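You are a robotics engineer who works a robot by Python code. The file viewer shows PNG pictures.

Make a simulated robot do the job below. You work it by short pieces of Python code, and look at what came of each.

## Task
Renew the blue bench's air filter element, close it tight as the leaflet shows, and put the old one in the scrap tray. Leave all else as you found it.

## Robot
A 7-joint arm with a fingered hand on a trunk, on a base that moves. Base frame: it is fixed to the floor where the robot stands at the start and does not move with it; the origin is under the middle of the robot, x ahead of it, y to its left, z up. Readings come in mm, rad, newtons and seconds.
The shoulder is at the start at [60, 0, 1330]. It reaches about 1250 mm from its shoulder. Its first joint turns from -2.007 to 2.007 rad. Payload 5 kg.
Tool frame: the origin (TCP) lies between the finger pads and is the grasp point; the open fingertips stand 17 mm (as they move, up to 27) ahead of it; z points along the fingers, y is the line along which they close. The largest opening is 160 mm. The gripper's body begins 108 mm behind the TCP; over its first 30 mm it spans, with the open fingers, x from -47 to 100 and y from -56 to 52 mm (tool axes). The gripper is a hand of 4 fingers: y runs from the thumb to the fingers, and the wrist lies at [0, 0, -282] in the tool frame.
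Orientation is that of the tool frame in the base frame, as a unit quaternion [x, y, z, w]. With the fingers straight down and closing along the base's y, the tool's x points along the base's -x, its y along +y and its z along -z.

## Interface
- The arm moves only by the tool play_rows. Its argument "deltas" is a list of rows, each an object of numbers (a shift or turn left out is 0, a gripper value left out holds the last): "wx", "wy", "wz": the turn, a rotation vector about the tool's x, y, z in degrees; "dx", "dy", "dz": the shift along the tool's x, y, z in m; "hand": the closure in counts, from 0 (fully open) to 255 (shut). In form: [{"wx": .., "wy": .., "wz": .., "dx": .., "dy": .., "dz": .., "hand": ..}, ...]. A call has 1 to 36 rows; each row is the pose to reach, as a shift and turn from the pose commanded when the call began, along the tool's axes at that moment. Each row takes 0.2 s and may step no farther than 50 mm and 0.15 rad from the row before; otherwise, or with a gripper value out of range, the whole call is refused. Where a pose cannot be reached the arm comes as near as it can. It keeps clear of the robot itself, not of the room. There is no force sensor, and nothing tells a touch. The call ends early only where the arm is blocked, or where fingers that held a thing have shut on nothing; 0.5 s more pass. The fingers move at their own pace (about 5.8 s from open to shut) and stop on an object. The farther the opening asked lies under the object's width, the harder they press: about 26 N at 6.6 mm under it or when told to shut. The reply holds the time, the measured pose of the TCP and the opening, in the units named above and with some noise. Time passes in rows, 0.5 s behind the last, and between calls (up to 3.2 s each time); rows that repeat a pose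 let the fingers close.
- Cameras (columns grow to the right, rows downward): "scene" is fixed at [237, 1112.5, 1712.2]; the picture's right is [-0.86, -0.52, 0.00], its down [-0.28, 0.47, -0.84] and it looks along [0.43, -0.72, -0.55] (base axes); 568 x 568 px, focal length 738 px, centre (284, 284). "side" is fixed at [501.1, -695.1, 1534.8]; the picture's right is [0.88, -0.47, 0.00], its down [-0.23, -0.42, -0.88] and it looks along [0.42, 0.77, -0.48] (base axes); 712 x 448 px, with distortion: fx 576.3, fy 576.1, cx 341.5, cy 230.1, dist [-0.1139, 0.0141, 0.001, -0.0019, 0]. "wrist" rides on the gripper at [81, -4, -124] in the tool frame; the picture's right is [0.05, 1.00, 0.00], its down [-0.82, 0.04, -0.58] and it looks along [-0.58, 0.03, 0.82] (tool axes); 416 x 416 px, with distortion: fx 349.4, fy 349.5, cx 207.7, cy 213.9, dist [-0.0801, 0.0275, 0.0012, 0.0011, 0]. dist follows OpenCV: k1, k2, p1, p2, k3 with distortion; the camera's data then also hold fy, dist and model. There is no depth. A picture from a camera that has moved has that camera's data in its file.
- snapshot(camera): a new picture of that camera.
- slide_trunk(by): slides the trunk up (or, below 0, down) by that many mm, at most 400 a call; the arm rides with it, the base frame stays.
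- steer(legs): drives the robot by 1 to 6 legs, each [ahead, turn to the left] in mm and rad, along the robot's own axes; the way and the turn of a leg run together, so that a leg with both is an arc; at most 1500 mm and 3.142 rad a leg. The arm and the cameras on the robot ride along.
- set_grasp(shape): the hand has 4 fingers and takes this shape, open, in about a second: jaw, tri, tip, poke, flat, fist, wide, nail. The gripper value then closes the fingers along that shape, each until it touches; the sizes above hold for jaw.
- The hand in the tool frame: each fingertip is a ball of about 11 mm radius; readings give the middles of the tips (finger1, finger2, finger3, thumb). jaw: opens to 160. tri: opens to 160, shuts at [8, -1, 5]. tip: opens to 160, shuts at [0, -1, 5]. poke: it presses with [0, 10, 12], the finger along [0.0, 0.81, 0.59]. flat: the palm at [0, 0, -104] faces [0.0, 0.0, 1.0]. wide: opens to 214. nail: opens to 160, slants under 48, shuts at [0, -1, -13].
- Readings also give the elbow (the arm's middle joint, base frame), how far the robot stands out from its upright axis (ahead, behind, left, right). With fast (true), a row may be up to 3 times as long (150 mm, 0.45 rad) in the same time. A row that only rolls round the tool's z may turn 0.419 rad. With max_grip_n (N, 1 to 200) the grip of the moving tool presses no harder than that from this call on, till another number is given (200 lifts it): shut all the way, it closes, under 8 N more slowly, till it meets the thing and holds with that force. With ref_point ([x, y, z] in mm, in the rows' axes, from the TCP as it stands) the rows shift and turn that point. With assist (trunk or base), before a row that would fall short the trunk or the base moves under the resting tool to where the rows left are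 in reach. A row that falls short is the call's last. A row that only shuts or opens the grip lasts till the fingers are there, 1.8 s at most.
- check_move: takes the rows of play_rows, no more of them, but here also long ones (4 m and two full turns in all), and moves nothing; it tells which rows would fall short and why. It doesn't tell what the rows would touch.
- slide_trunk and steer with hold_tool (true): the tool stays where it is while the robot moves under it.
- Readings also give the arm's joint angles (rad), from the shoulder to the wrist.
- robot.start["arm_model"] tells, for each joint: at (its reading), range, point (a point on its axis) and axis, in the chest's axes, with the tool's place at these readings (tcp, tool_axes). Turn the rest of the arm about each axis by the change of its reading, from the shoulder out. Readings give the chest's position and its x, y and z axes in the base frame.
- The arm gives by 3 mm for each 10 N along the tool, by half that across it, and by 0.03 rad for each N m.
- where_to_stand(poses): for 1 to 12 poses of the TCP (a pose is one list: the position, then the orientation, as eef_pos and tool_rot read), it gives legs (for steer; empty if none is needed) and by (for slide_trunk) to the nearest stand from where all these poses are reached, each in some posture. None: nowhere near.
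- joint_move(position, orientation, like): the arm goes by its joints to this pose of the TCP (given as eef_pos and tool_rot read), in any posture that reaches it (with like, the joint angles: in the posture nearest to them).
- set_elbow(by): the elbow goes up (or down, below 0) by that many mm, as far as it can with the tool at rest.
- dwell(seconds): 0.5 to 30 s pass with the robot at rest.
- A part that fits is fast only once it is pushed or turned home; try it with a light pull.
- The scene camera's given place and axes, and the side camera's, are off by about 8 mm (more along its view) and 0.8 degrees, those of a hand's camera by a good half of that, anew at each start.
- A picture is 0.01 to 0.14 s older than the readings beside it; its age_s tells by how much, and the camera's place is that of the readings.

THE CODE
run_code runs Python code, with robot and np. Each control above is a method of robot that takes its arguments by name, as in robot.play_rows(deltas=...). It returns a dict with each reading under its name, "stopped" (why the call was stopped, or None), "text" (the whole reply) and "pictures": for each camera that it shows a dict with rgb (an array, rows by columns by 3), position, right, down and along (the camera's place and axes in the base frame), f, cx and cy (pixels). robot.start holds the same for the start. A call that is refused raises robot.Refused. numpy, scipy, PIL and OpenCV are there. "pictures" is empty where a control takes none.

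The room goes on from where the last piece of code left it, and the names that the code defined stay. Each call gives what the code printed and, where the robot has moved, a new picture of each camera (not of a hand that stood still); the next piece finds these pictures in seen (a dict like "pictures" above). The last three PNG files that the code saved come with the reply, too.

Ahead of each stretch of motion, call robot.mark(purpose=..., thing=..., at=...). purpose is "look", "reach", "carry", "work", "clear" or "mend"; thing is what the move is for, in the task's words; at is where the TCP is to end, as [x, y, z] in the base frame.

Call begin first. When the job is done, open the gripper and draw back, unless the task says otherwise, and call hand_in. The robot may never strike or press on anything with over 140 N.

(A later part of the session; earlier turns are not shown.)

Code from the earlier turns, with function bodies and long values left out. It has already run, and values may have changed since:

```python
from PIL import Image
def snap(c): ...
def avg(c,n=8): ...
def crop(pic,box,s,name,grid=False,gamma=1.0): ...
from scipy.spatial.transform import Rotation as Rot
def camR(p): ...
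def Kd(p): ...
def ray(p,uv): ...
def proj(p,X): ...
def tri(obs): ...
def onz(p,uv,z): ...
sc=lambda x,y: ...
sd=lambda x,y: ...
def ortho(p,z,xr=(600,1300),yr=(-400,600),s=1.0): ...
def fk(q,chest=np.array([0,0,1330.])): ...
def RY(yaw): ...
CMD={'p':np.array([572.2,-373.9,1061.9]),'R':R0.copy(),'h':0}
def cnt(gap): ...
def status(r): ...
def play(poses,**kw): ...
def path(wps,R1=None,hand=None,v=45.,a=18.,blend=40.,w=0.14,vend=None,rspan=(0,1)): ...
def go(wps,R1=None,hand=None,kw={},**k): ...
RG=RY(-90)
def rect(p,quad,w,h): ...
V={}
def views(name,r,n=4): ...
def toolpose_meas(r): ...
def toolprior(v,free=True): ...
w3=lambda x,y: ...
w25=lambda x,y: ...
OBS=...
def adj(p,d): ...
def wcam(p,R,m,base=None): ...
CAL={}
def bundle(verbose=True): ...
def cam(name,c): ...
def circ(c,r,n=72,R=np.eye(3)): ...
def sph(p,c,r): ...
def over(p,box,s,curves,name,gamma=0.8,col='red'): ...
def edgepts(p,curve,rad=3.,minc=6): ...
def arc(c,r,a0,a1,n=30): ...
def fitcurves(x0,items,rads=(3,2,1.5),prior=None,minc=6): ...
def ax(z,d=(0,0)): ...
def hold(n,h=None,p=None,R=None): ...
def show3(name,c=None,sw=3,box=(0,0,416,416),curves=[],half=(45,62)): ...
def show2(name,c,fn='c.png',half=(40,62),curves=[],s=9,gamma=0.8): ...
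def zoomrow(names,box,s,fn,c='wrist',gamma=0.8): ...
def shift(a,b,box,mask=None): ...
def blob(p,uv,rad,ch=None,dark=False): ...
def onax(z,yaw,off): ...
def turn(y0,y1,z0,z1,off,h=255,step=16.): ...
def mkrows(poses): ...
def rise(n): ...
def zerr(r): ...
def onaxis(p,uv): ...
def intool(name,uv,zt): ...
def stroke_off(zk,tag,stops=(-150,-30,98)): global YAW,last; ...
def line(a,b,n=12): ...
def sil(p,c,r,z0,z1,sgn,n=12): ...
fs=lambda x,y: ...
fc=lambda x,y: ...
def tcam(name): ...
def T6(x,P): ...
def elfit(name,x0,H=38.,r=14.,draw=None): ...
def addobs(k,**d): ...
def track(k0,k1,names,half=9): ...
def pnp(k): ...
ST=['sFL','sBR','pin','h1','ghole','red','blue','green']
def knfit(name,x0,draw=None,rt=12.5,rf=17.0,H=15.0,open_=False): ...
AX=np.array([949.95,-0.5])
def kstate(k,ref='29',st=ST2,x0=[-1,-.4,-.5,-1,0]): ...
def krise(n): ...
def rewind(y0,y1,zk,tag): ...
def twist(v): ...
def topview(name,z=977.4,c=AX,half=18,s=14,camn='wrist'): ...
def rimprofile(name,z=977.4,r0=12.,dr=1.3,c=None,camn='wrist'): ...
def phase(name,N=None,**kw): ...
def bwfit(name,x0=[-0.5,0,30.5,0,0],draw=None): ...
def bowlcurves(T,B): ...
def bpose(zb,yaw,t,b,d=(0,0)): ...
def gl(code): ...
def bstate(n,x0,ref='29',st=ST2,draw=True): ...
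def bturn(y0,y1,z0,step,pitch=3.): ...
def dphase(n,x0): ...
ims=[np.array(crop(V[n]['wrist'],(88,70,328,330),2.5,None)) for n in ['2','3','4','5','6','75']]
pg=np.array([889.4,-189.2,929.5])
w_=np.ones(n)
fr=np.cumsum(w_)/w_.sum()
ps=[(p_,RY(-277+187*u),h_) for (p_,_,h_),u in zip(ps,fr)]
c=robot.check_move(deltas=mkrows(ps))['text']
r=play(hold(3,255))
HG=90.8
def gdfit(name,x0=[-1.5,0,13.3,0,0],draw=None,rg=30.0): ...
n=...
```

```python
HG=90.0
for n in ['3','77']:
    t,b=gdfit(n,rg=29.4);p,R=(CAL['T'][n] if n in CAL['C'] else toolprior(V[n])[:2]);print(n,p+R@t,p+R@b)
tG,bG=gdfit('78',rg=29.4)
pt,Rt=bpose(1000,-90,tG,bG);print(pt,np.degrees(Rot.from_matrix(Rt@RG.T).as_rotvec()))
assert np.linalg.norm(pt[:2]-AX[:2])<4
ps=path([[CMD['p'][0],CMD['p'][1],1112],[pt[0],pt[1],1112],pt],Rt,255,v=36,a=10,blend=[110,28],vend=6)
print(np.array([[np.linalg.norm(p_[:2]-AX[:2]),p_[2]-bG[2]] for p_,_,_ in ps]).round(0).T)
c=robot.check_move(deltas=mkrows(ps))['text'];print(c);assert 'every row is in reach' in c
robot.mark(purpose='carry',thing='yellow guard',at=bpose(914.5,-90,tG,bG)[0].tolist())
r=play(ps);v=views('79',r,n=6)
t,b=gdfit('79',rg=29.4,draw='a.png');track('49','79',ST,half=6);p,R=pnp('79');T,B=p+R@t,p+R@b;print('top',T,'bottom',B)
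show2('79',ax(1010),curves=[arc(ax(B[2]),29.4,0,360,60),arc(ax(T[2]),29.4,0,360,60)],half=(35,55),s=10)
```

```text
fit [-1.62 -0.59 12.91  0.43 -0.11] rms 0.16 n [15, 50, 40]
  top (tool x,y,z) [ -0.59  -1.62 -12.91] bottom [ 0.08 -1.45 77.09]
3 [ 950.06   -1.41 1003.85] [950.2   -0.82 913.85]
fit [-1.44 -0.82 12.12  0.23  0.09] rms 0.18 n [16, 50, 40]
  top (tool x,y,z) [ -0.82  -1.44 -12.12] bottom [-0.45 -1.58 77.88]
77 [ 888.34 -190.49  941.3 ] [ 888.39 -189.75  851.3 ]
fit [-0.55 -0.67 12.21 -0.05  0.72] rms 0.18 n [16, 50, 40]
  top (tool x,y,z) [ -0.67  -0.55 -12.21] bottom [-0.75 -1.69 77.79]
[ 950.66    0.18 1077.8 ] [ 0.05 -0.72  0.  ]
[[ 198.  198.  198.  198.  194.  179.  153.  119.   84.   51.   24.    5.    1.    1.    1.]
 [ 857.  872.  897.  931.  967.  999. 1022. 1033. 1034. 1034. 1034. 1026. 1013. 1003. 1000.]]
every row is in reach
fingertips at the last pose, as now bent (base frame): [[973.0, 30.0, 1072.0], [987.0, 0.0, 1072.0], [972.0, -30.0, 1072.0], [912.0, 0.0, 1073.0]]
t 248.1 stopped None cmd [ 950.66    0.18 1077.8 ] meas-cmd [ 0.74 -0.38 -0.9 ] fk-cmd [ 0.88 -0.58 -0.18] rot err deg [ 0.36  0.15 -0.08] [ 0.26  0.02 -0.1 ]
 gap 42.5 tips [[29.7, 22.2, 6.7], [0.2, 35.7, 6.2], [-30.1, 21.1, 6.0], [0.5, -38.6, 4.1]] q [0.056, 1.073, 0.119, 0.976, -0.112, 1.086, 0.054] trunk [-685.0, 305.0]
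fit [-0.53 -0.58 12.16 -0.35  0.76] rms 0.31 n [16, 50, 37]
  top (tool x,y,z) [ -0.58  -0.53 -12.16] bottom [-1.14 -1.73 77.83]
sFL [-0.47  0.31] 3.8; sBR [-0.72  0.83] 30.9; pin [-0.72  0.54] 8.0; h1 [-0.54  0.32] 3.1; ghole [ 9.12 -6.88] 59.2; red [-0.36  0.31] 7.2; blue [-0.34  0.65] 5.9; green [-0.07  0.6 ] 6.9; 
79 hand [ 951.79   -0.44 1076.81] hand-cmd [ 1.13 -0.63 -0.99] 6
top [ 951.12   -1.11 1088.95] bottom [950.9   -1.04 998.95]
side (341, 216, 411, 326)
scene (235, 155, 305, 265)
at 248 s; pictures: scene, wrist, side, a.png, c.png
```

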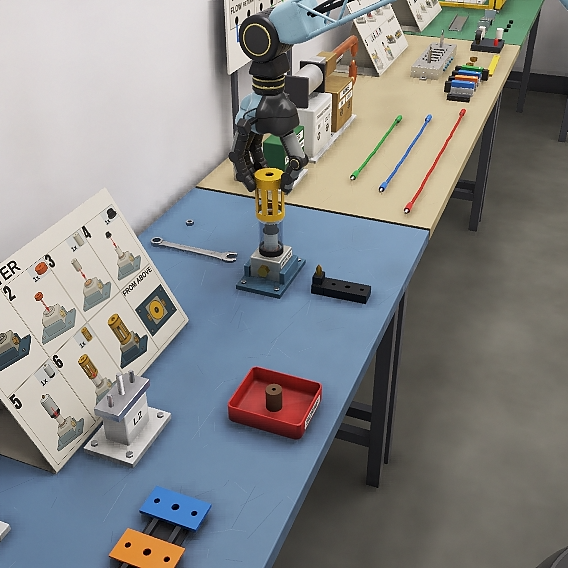

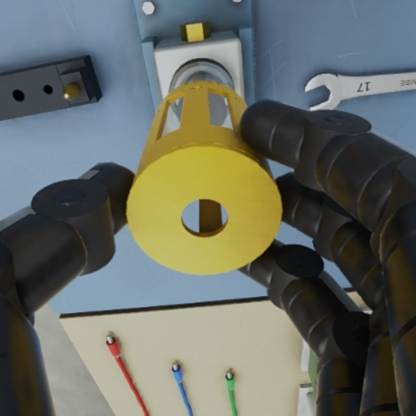

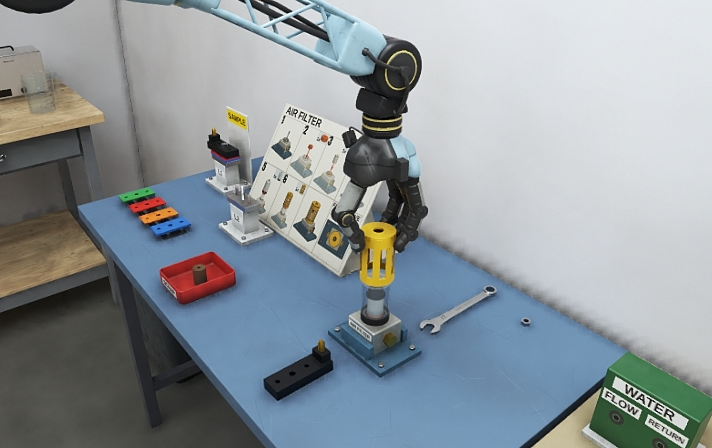

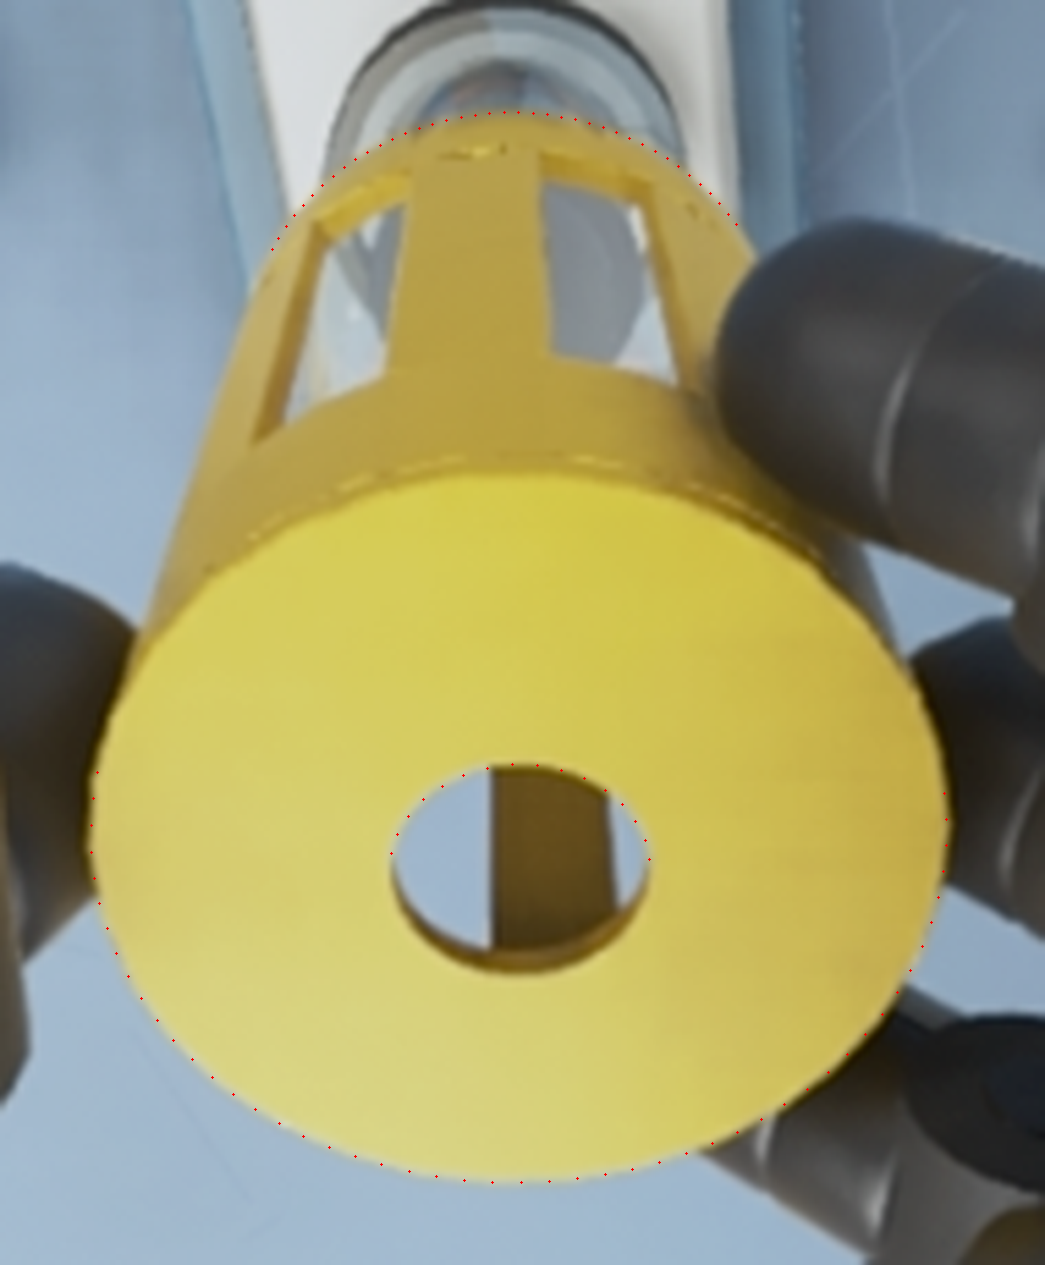

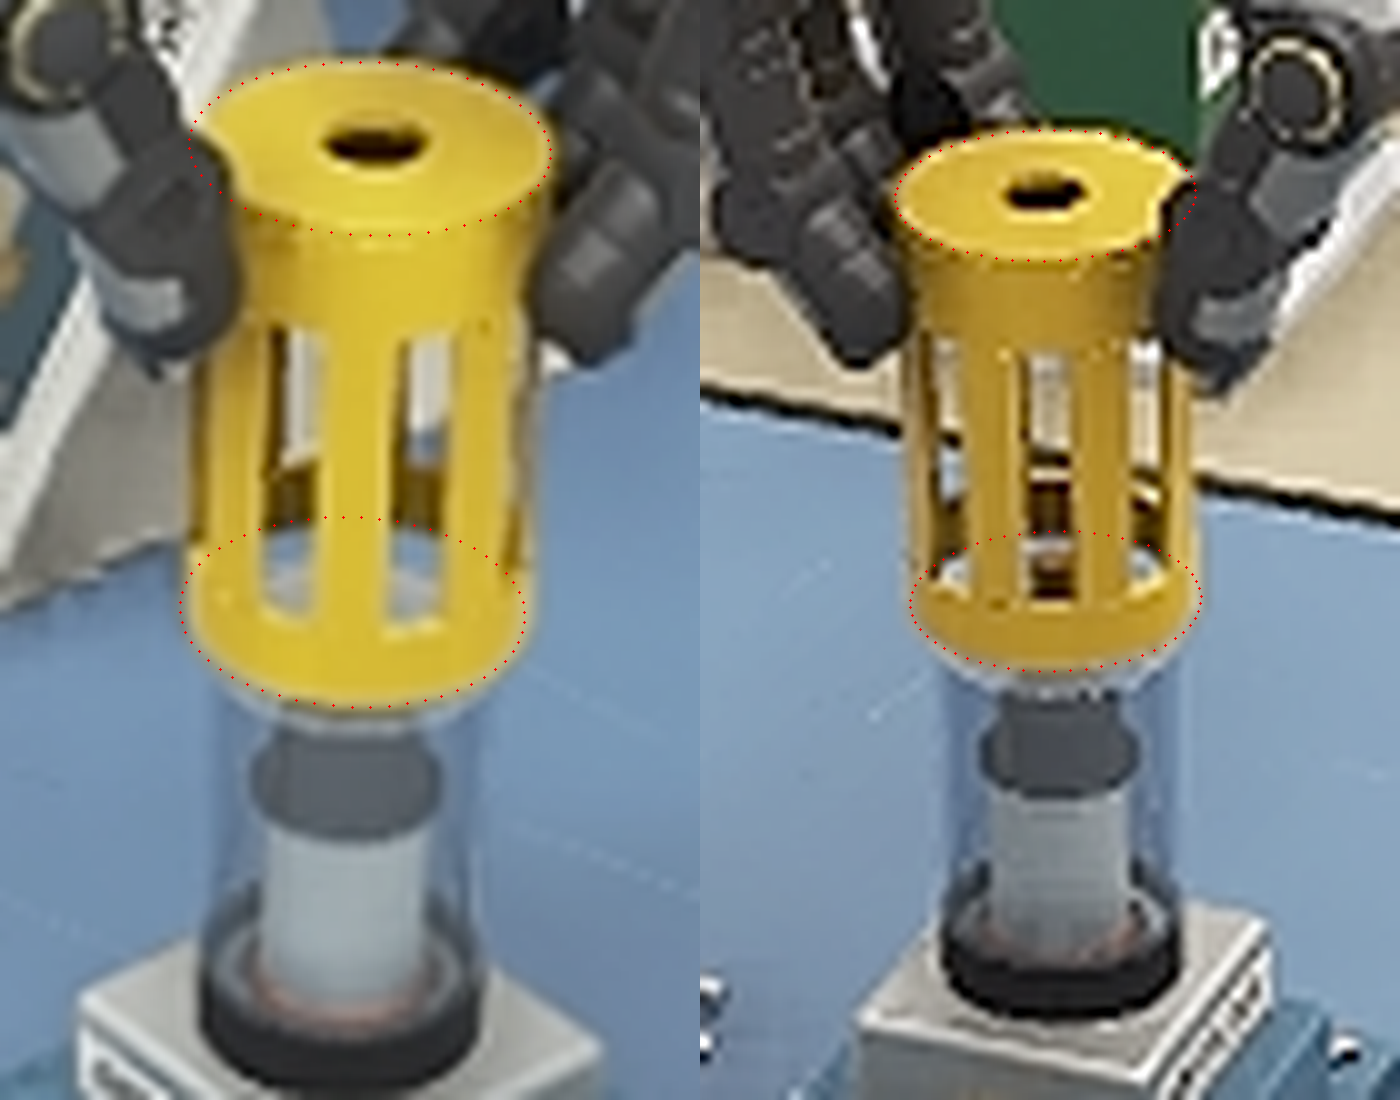

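```python
pc=CMD['p']+[-0.8,0.1,0];RR=CMD['R'].copy()
r=play([(pc-[0,0,d_],RR,255) for d_ in (1,3.5,7,11,15)]);v=views('80',r)
t,b=gdfit('80',rg=29.4);ze=zerr(r);print('zerr',ze)
if ze<1.8 and abs(t[2]-tG[2])<1.2:
    zt=991.0+77.09-77.8+1.5;zt=913.85+bG[2]-0.6;print(zt)
    r=play(path([[pc[0],pc[1],zt]],RR,255,v=14,a=4,vend=2));v=views('81',r,n=6)
    t,b=gdfit('81',rg=29.4,draw='a.png');track('49','81',ST,half=6);p,R=pnp('81');T,B=p+R@t,p+R@b;print('top',T,'bottom',B,zerr(r))
    cv_=[arc(ax(913.85),29.4,0,360,60),arc(ax(1003.85),29.4,0,360,60)]
    show2('81',ax(950),curves=cv_,half=(30,45),s=12);show2('3',ax(950),curves=cv_,half=(30,45),s=12,fn='b.png')
```

```text
t 249.6 stopped None cmd [ 949.86    0.28 1062.8 ] meas-cmd [ 0.94  1.12 -0.7 ] fk-cmd [ 1.19  0.43 -0.74] rot err deg [ 0.27  0.07 -0.08] [ 0.26  0.09 -0.03]
 gap 42.5 tips [[29.7, 22.2, 6.7], [0.2, 35.7, 6.2], [-29.8, 20.8, 6.9], [0.5, -38.6, 4.1]] q [0.054, 1.089, 0.117, 0.979, -0.112, 1.068, 0.054] trunk [-685.0, 305.0]
fit [-0.49 -0.64 12.12 -0.08  0.88] rms 0.28 n [16, 50, 30]
  top (tool x,y,z) [ -0.64  -0.49 -12.12] bottom [-0.77 -1.87 77.87]
zerr -0.7181298811397028
991.0354591714768
t 252.2 stopped None cmd [949.86   0.28 991.04] meas-cmd [-0.16  1.12  1.06] fk-cmd [0.33 0.66 0.65] rot err deg [ 0.27  0.07 -0.08] [ 0.34 -0.01 -0.15]
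 gap 42.5 tips [[29.7, 22.2, 6.7], [0.2, 35.7, 6.2], [-29.8, 20.8, 6.9], [0.5, -38.6, 4.1]] q [0.051, 1.169, 0.11, 0.977, -0.113, 0.988, 0.056] trunk [-685.0, 305.0]
fit [-0.54 -0.6  12.25 -0.24  0.73] rms 0.2 n [15, 50, 40]
  top (tool x,y,z) [ -0.6   -0.54 -12.25] bottom [-0.97 -1.69 77.74]
sFL [-0.57 -0.79] 2.9; sBR [ -5.97 -11.25] 34.1; pin [-0.61 -0.94] 4.3; h1 [-0.56 -0.72] 2.0; ghole [7.79 2.45] 42.8; red [-0.21 -0.26] 4.9; 
81 hand [950.43   0.12 992.31] hand-cmd [ 0.58 -0.16  1.27] 4
top [ 949.74   -0.55 1004.55] bottom [949.7   -0.44 914.55] 0.859204546613455
side (345, 255, 405, 345)
scene (241, 190, 301, 280)
side (345, 255, 405, 345)
scene (241, 190, 301, 280)
at 252 s; pictures: scene, wrist, side, a.png, c.png, b.png
```

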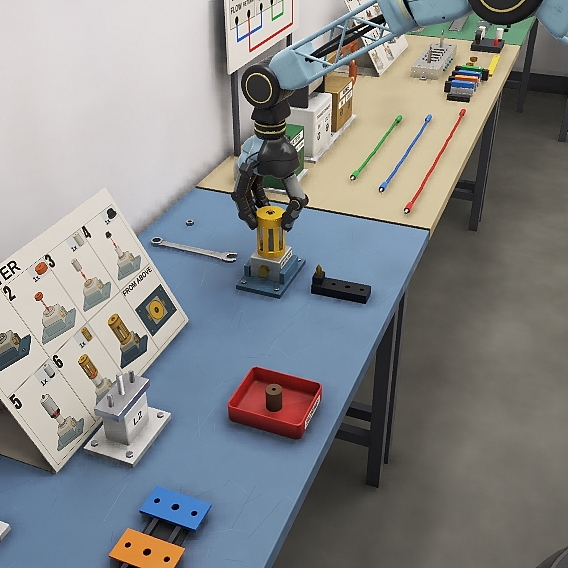

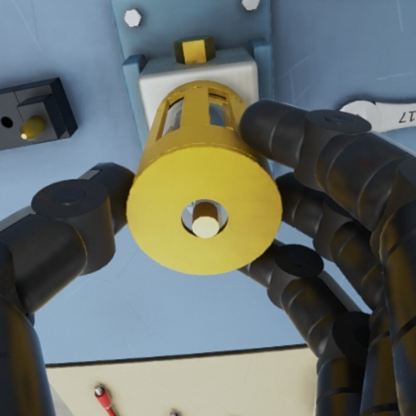

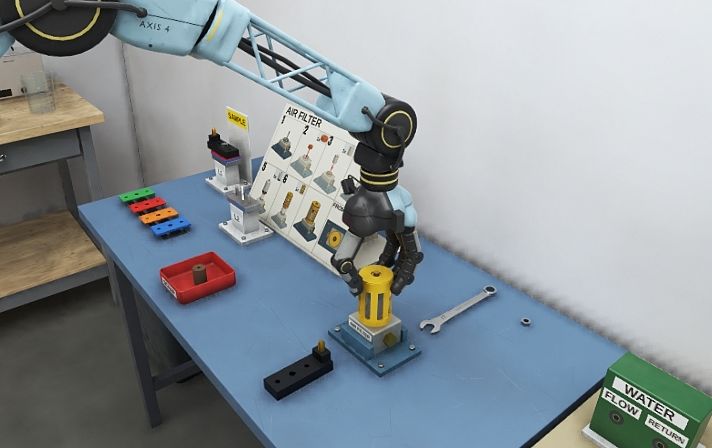

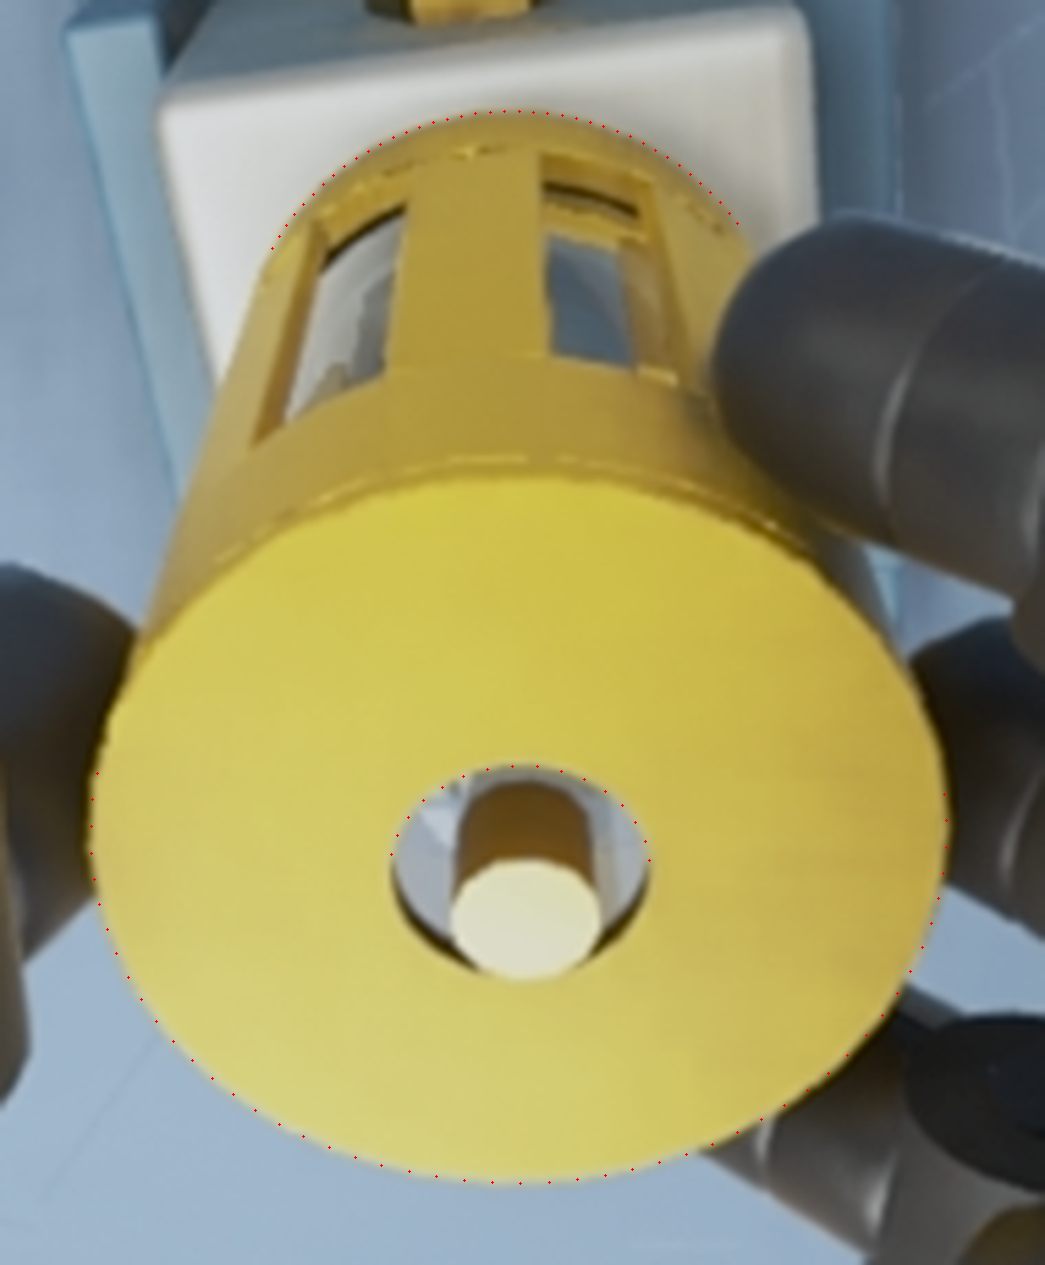

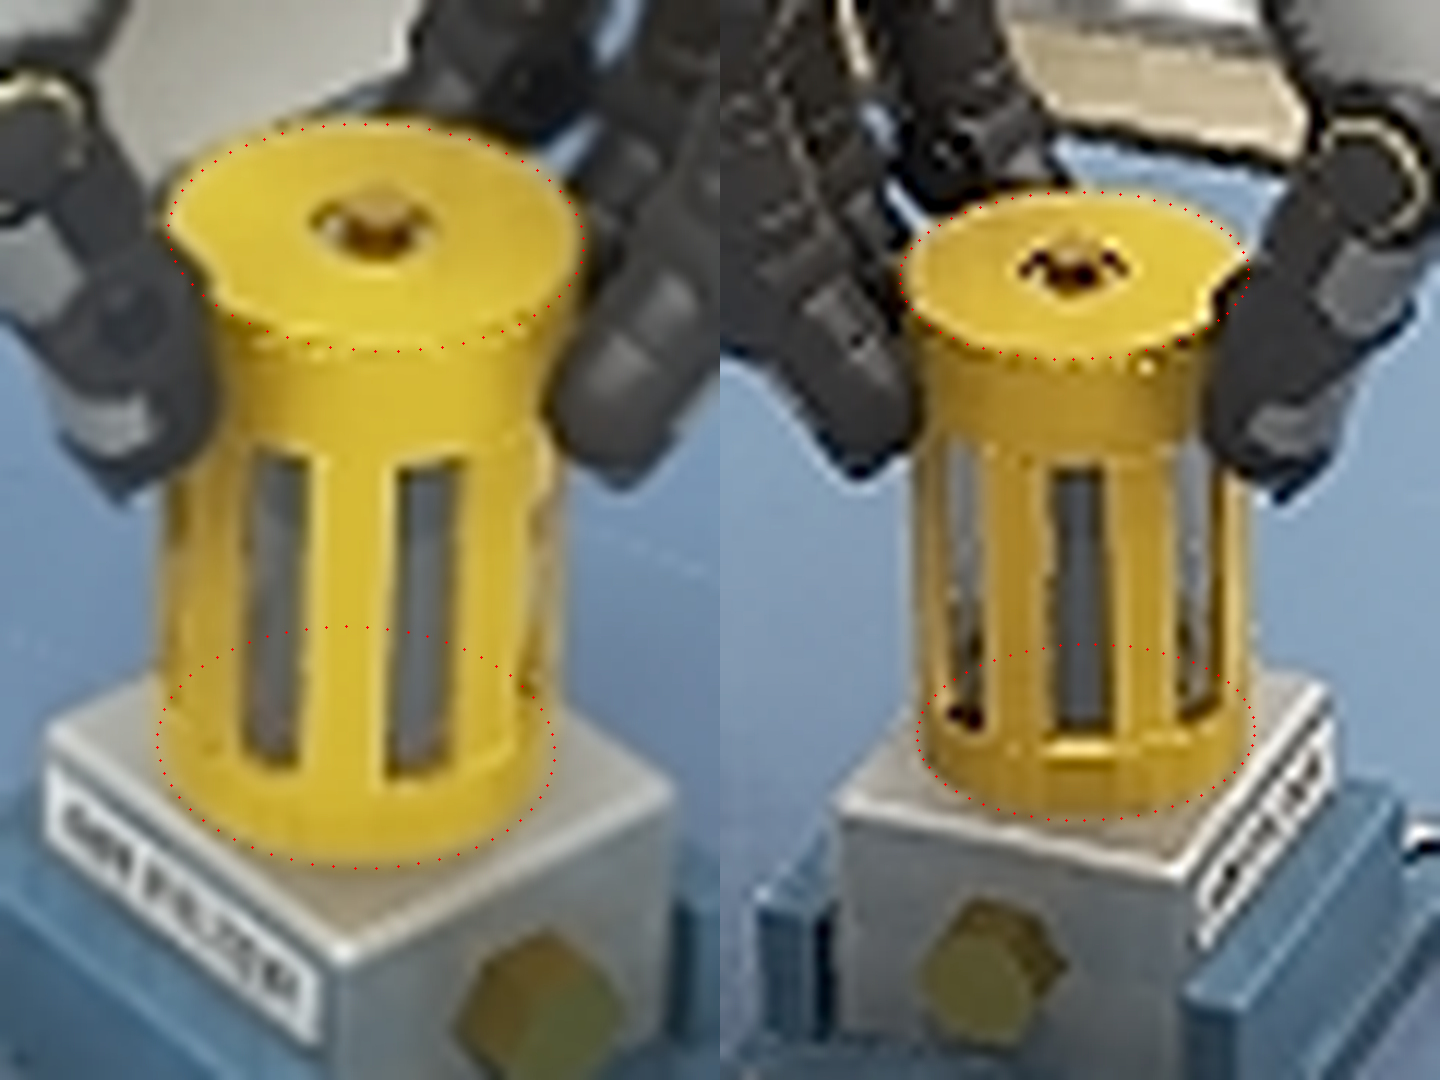

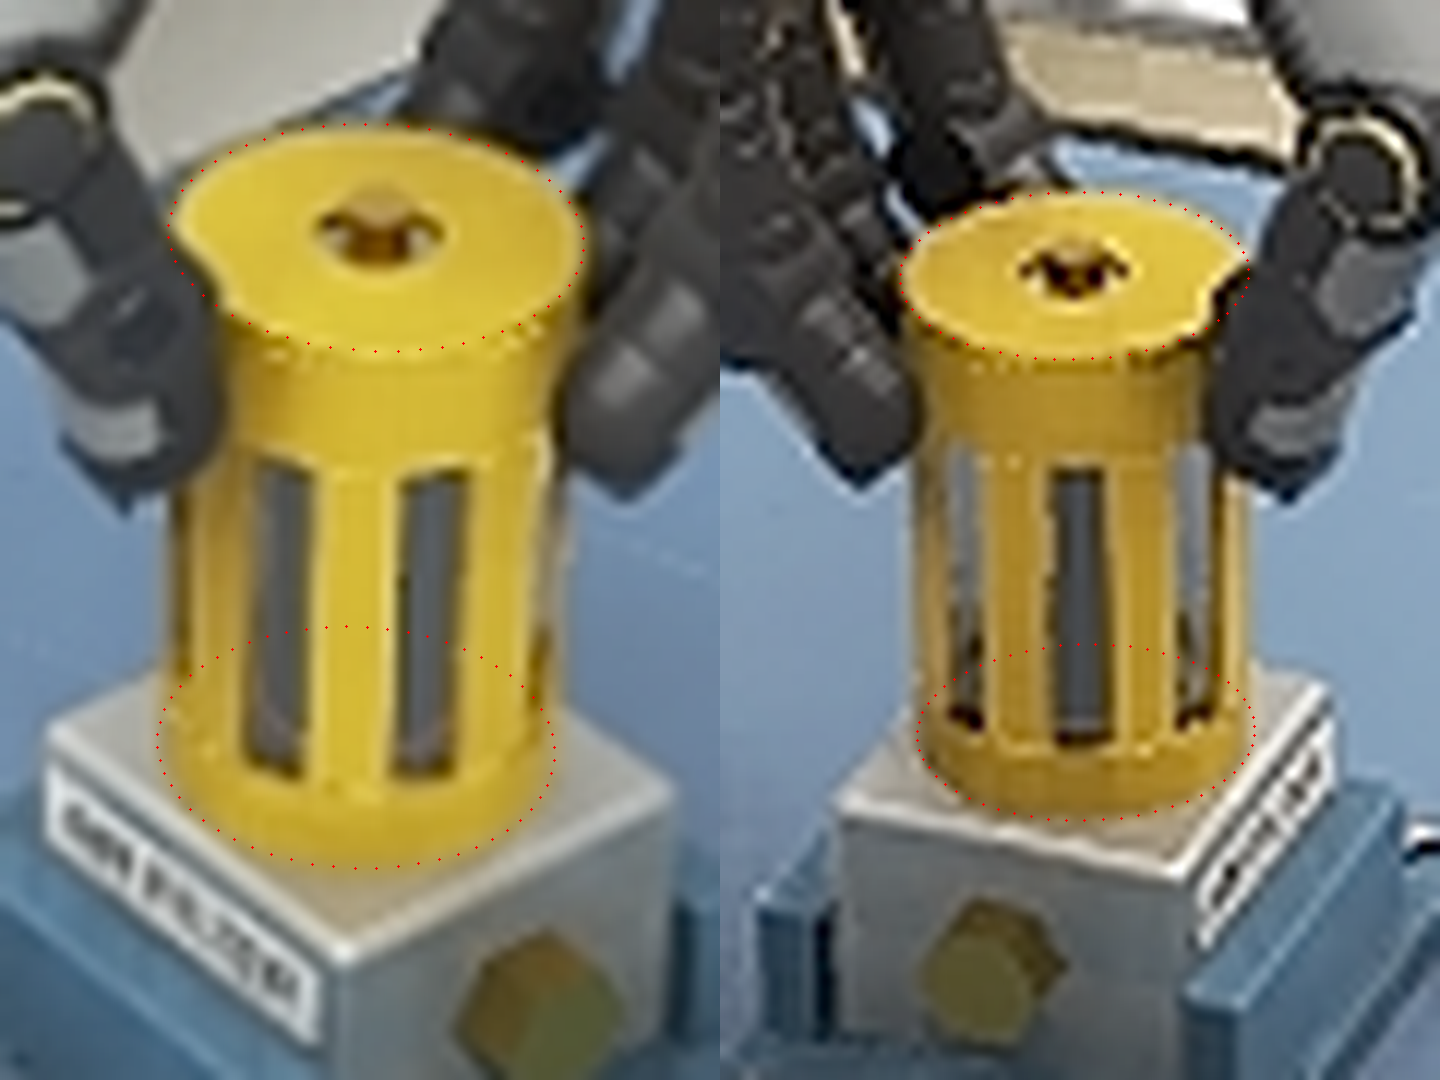

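```python
def grel(n):
    q=tcam(n);t,b=gdfit(n,rg=29.4)
    x=fitcurves([t[1],t[0]],[(q,lambda x:arc([x[0],x[1],-t[2]+5.5],4.95,0,345,24))],rads=(3,2,1.5))
    s1=shift(V['3']['side'],V[n]['side'],(362,292,388,324));s2=shift(V['3']['scene'],V[n]['scene'],(260,227,283,256))
    J=np.vstack([np.stack([(proj(CAL['C'][k],ax(950)+e)-proj(CAL['C'][k],ax(950)))[0] for e in np.eye(3)],1) for k in ('side','scene')])
    print('##',n,'drain-hole (tool x,y)',np.round([x[1]-t[0],x[0]-t[1]],2),'guard shift vs start',np.linalg.lstsq(J,np.r_[s1,s2],rcond=None)[0].round(2))
grel('3');grel('81')
pz=CMD['p'].copy()
robot.mark(purpose='work',thing='yellow guard',at=(pz-[0,0,5]).tolist())
r=play([(pz-[0,0,d_],RR,255) for d_ in (2,4,5)]);v=views('82',r,n=6);print('zerr',zerr(r));grel('82')
```

```text
fit [-1.62 -0.59 12.91  0.43 -0.11] rms 0.16 n [15, 50, 40]
  top (tool x,y,z) [ -0.59  -1.62 -12.91] bottom [ 0.08 -1.45 77.09]
fit [-1.63 -0.06] rms 0.22 n [24]
## 3 drain-hole (tool x,y) [ 0.53 -0.01] guard shift vs start [-0.  0.  0.]
fit [-0.54 -0.6  12.25 -0.24  0.73] rms 0.2 n [15, 50, 40]
  top (tool x,y,z) [ -0.6   -0.54 -12.25] bottom [-0.97 -1.69 77.74]
fit [-0.12 -0.27] rms 0.17 n [24]
## 81 drain-hole (tool x,y) [0.34 0.41] guard shift vs start [-0.5   0.89  1.13]
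t 253.2 stopped None cmd [949.86   0.28 986.04] meas-cmd [0.04 0.22 4.36] fk-cmd [0.83 1.2  4.73] rot err deg [ 0.36 -0.17 -0.16] [ 0.35 -0.13 -0.05]
 gap 42.5 tips [[29.1, 21.3, 5.3], [0.2, 35.7, 6.2], [-29.8, 20.8, 6.9], [0.5, -38.6, 4.1]] q [0.059, 1.171, 0.129, 0.977, -0.134, 0.986, 0.065] trunk [-685.0, 305.0]
zerr 4.545710374562077
fit [-0.4  -0.79 12.56  0.13  0.82] rms 0.19 n [15, 50, 40]
  top (tool x,y,z) [ -0.79  -0.4  -12.56] bottom [-0.58 -1.69 77.43]
fit [-0.33 -0.24] rms 0.3 n [24]
## 82 drain-hole (tool x,y) [0.54 0.07] guard shift vs start [ 0.01  0.07 -0.02]
at 253 s; pictures: scene, wrist, side
```

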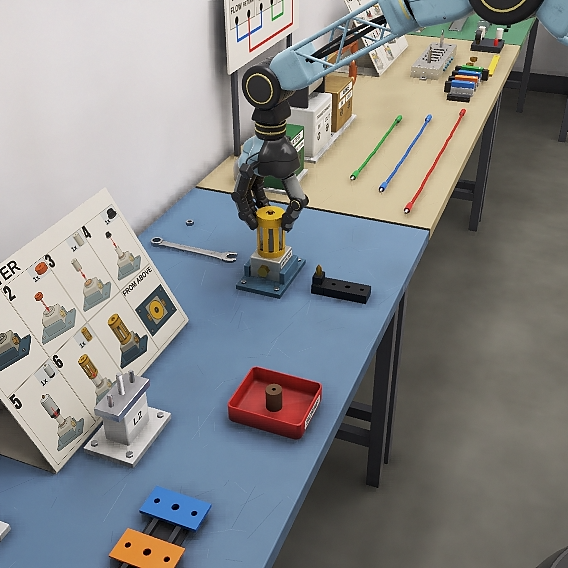

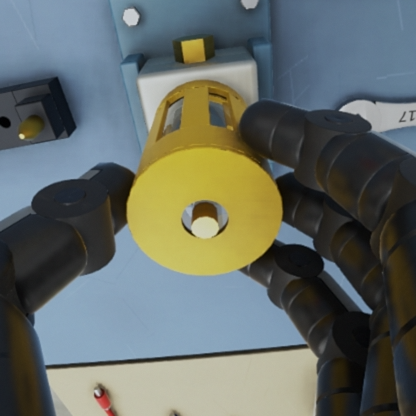

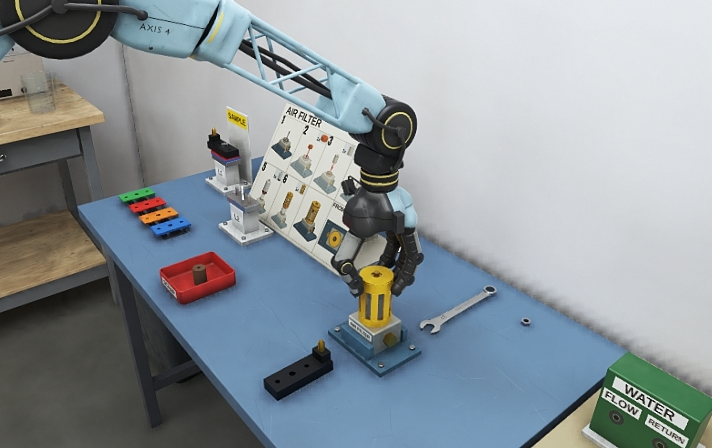

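```python
robot.mark(purpose='work',thing='yellow guard',at=[pz[0],pz[1],992.8])
r=play([(np.array([pz[0],pz[1],z_]),RR,255) for z_ in (989.5,991.8,992.8)]);v=views('83',r,n=6);print('zerr',zerr(r),toolprior(v)[0]-CMD['p']);grel('83')
```

```text
t 253.9 stopped None cmd [949.86   0.28 992.8 ] meas-cmd [ 0.14  0.12 -2.  ] fk-cmd [-0.04 -0.55 -1.09] rot err deg [ 0.44 -0.09  0.  ] [ 0.33 -0.01 -0.03]
 gap 42.5 tips [[29.1, 21.3, 5.3], [0.2, 35.7, 6.2], [-29.8, 20.8, 6.9], [0.5, -38.6, 4.1]] q [0.061, 1.169, 0.129, 0.979, -0.134, 0.988, 0.063] trunk [-685.0, 305.0]
zerr -1.5454330387455002 [ 0.34 -0.55 -0.63]
fit [-0.43 -0.73 12.22  0.11  0.69] rms 0.17 n [14, 50, 40]
  top (tool x,y,z) [ -0.73  -0.43 -12.22] bottom [-0.56 -1.51 77.78]
fit [-0.41 -0.18] rms 0.26 n [24]
## 83 drain-hole (tool x,y) [0.54 0.02] guard shift vs start [-0.01  0.07  0.01]
at 254 s; pictures: scene, wrist, side
```

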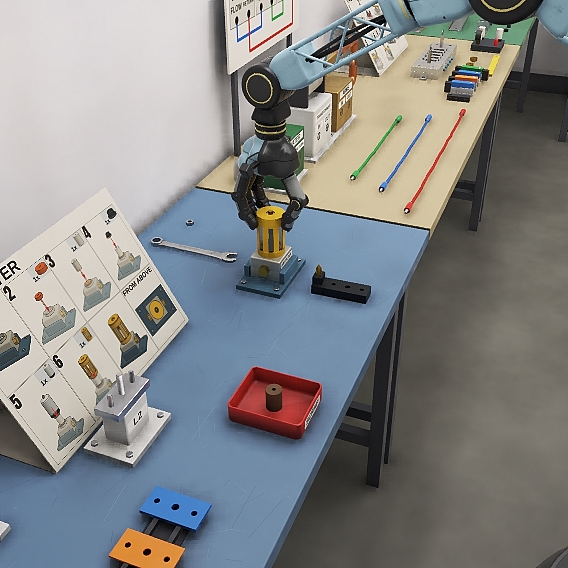

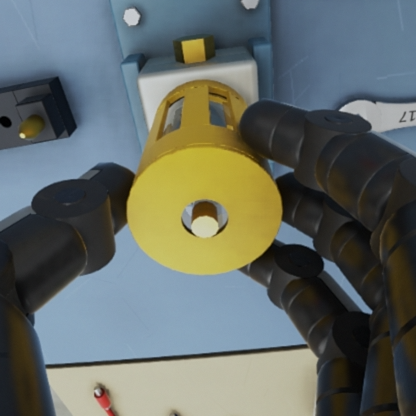

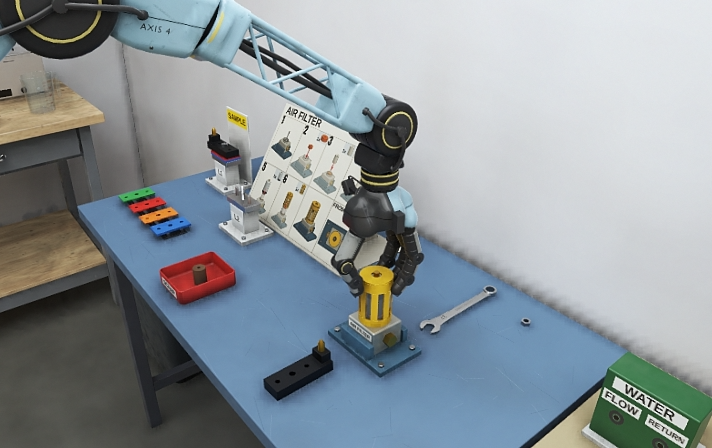

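```python
robot.mark(purpose='clear',thing='yellow guard',at=[860.,0.,1150.])
pn=np.array([pz[0],pz[1],990.7])
r=play([(pn,RR,255),(pn,RR,cnt(90))]);v=views('84',r,n=6);grel('84')
for n in ['42','53']:
    t,b=elfit(n,[-1,0,6.8,0,0]);p,R=(CAL['T'][n] if n in CAL['C'] else toolprior(V[n])[:2]);print(n,n in CAL['C'],p+R@t,p+R@b)
print('z lag at seating',toolprior(V['51'])[0]-V['51']['cmd']['p'],toolprior(V['52'])[0]-V['52']['cmd']['p'],toolprior(V['53'])[0]-V['53']['cmd']['p'])
cv_=[arc(ax(962.3),14,0,360,60)]
Image.fromarray(np.hstack([np.array(over(cam(n,'wrist'),(155,125,255,265),8,cv_,None)) for n in ['42','53']])).save('a.png')
Image.fromarray(np.vstack([np.hstack([np.array(over(cam(n,k),bx,20,cv_,None)) for n in ['41','54']]) for k,bx in [('side',(357,285,393,325)),('scene',(253,220,289,256))]])).save('b.png')
```

```text
t 256.0 stopped None cmd [949.86   0.28 990.7 ] meas-cmd [ 0.74 -0.78 -1.5 ] fk-cmd [ 0.19 -0.33 -0.6 ] rot err deg [ 0.19 -0.01  0.  ] [0.23 0.11 0.  ]
 gap 91.8 tips [[30.1, 55.1, 5.6], [0.3, 58.1, 6.1], [-29.6, 54.1, 5.6], [-0.5, -59.8, 4.4]] q [0.059, 1.173, 0.127, 0.974, -0.134, 0.991, 0.063] trunk [-685.0, 305.0]
fit [-0.56 -0.64 13.27  0.12  0.6 ] rms 0.18 n [16, 50, 40]
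  top (tool x,y,z) [ -0.64  -0.56 -13.27] bottom [-0.45 -1.5  76.73]
fit [-0.5  -0.12] rms 0.25 n [24]
## 84 drain-hole (tool x,y) [0.52 0.05] guard shift vs start [-0.01  0.07 -0.02]
fit [-1.06 -1.24  4.4   0.8  -0.06] rms 0.3 n [40, 27, 40, 12]
  top (tool x,y,z) [-1.24 -1.06 -4.4 ] bottom [-0.7  -1.02 33.6 ]
42 True [950.08  -2.41 960.2 ] [950.11  -1.97 922.21]
fit [-1.47  0.43  5.52  0.6  -0.13] rms 0.18 n [40, 30, 40, 18]
  top (tool x,y,z) [ 0.43 -1.47 -5.52] bottom [ 0.82 -1.38 32.48]
53 False [950.91  -1.39 961.14] [950.96  -0.94 923.14]
z lag at seating [ 0.77 -0.29  0.16] [1.11 0.15 1.14] [1.68 0.08 0.31]
at 256 s; pictures: scene, wrist, side, a.png, b.png
```

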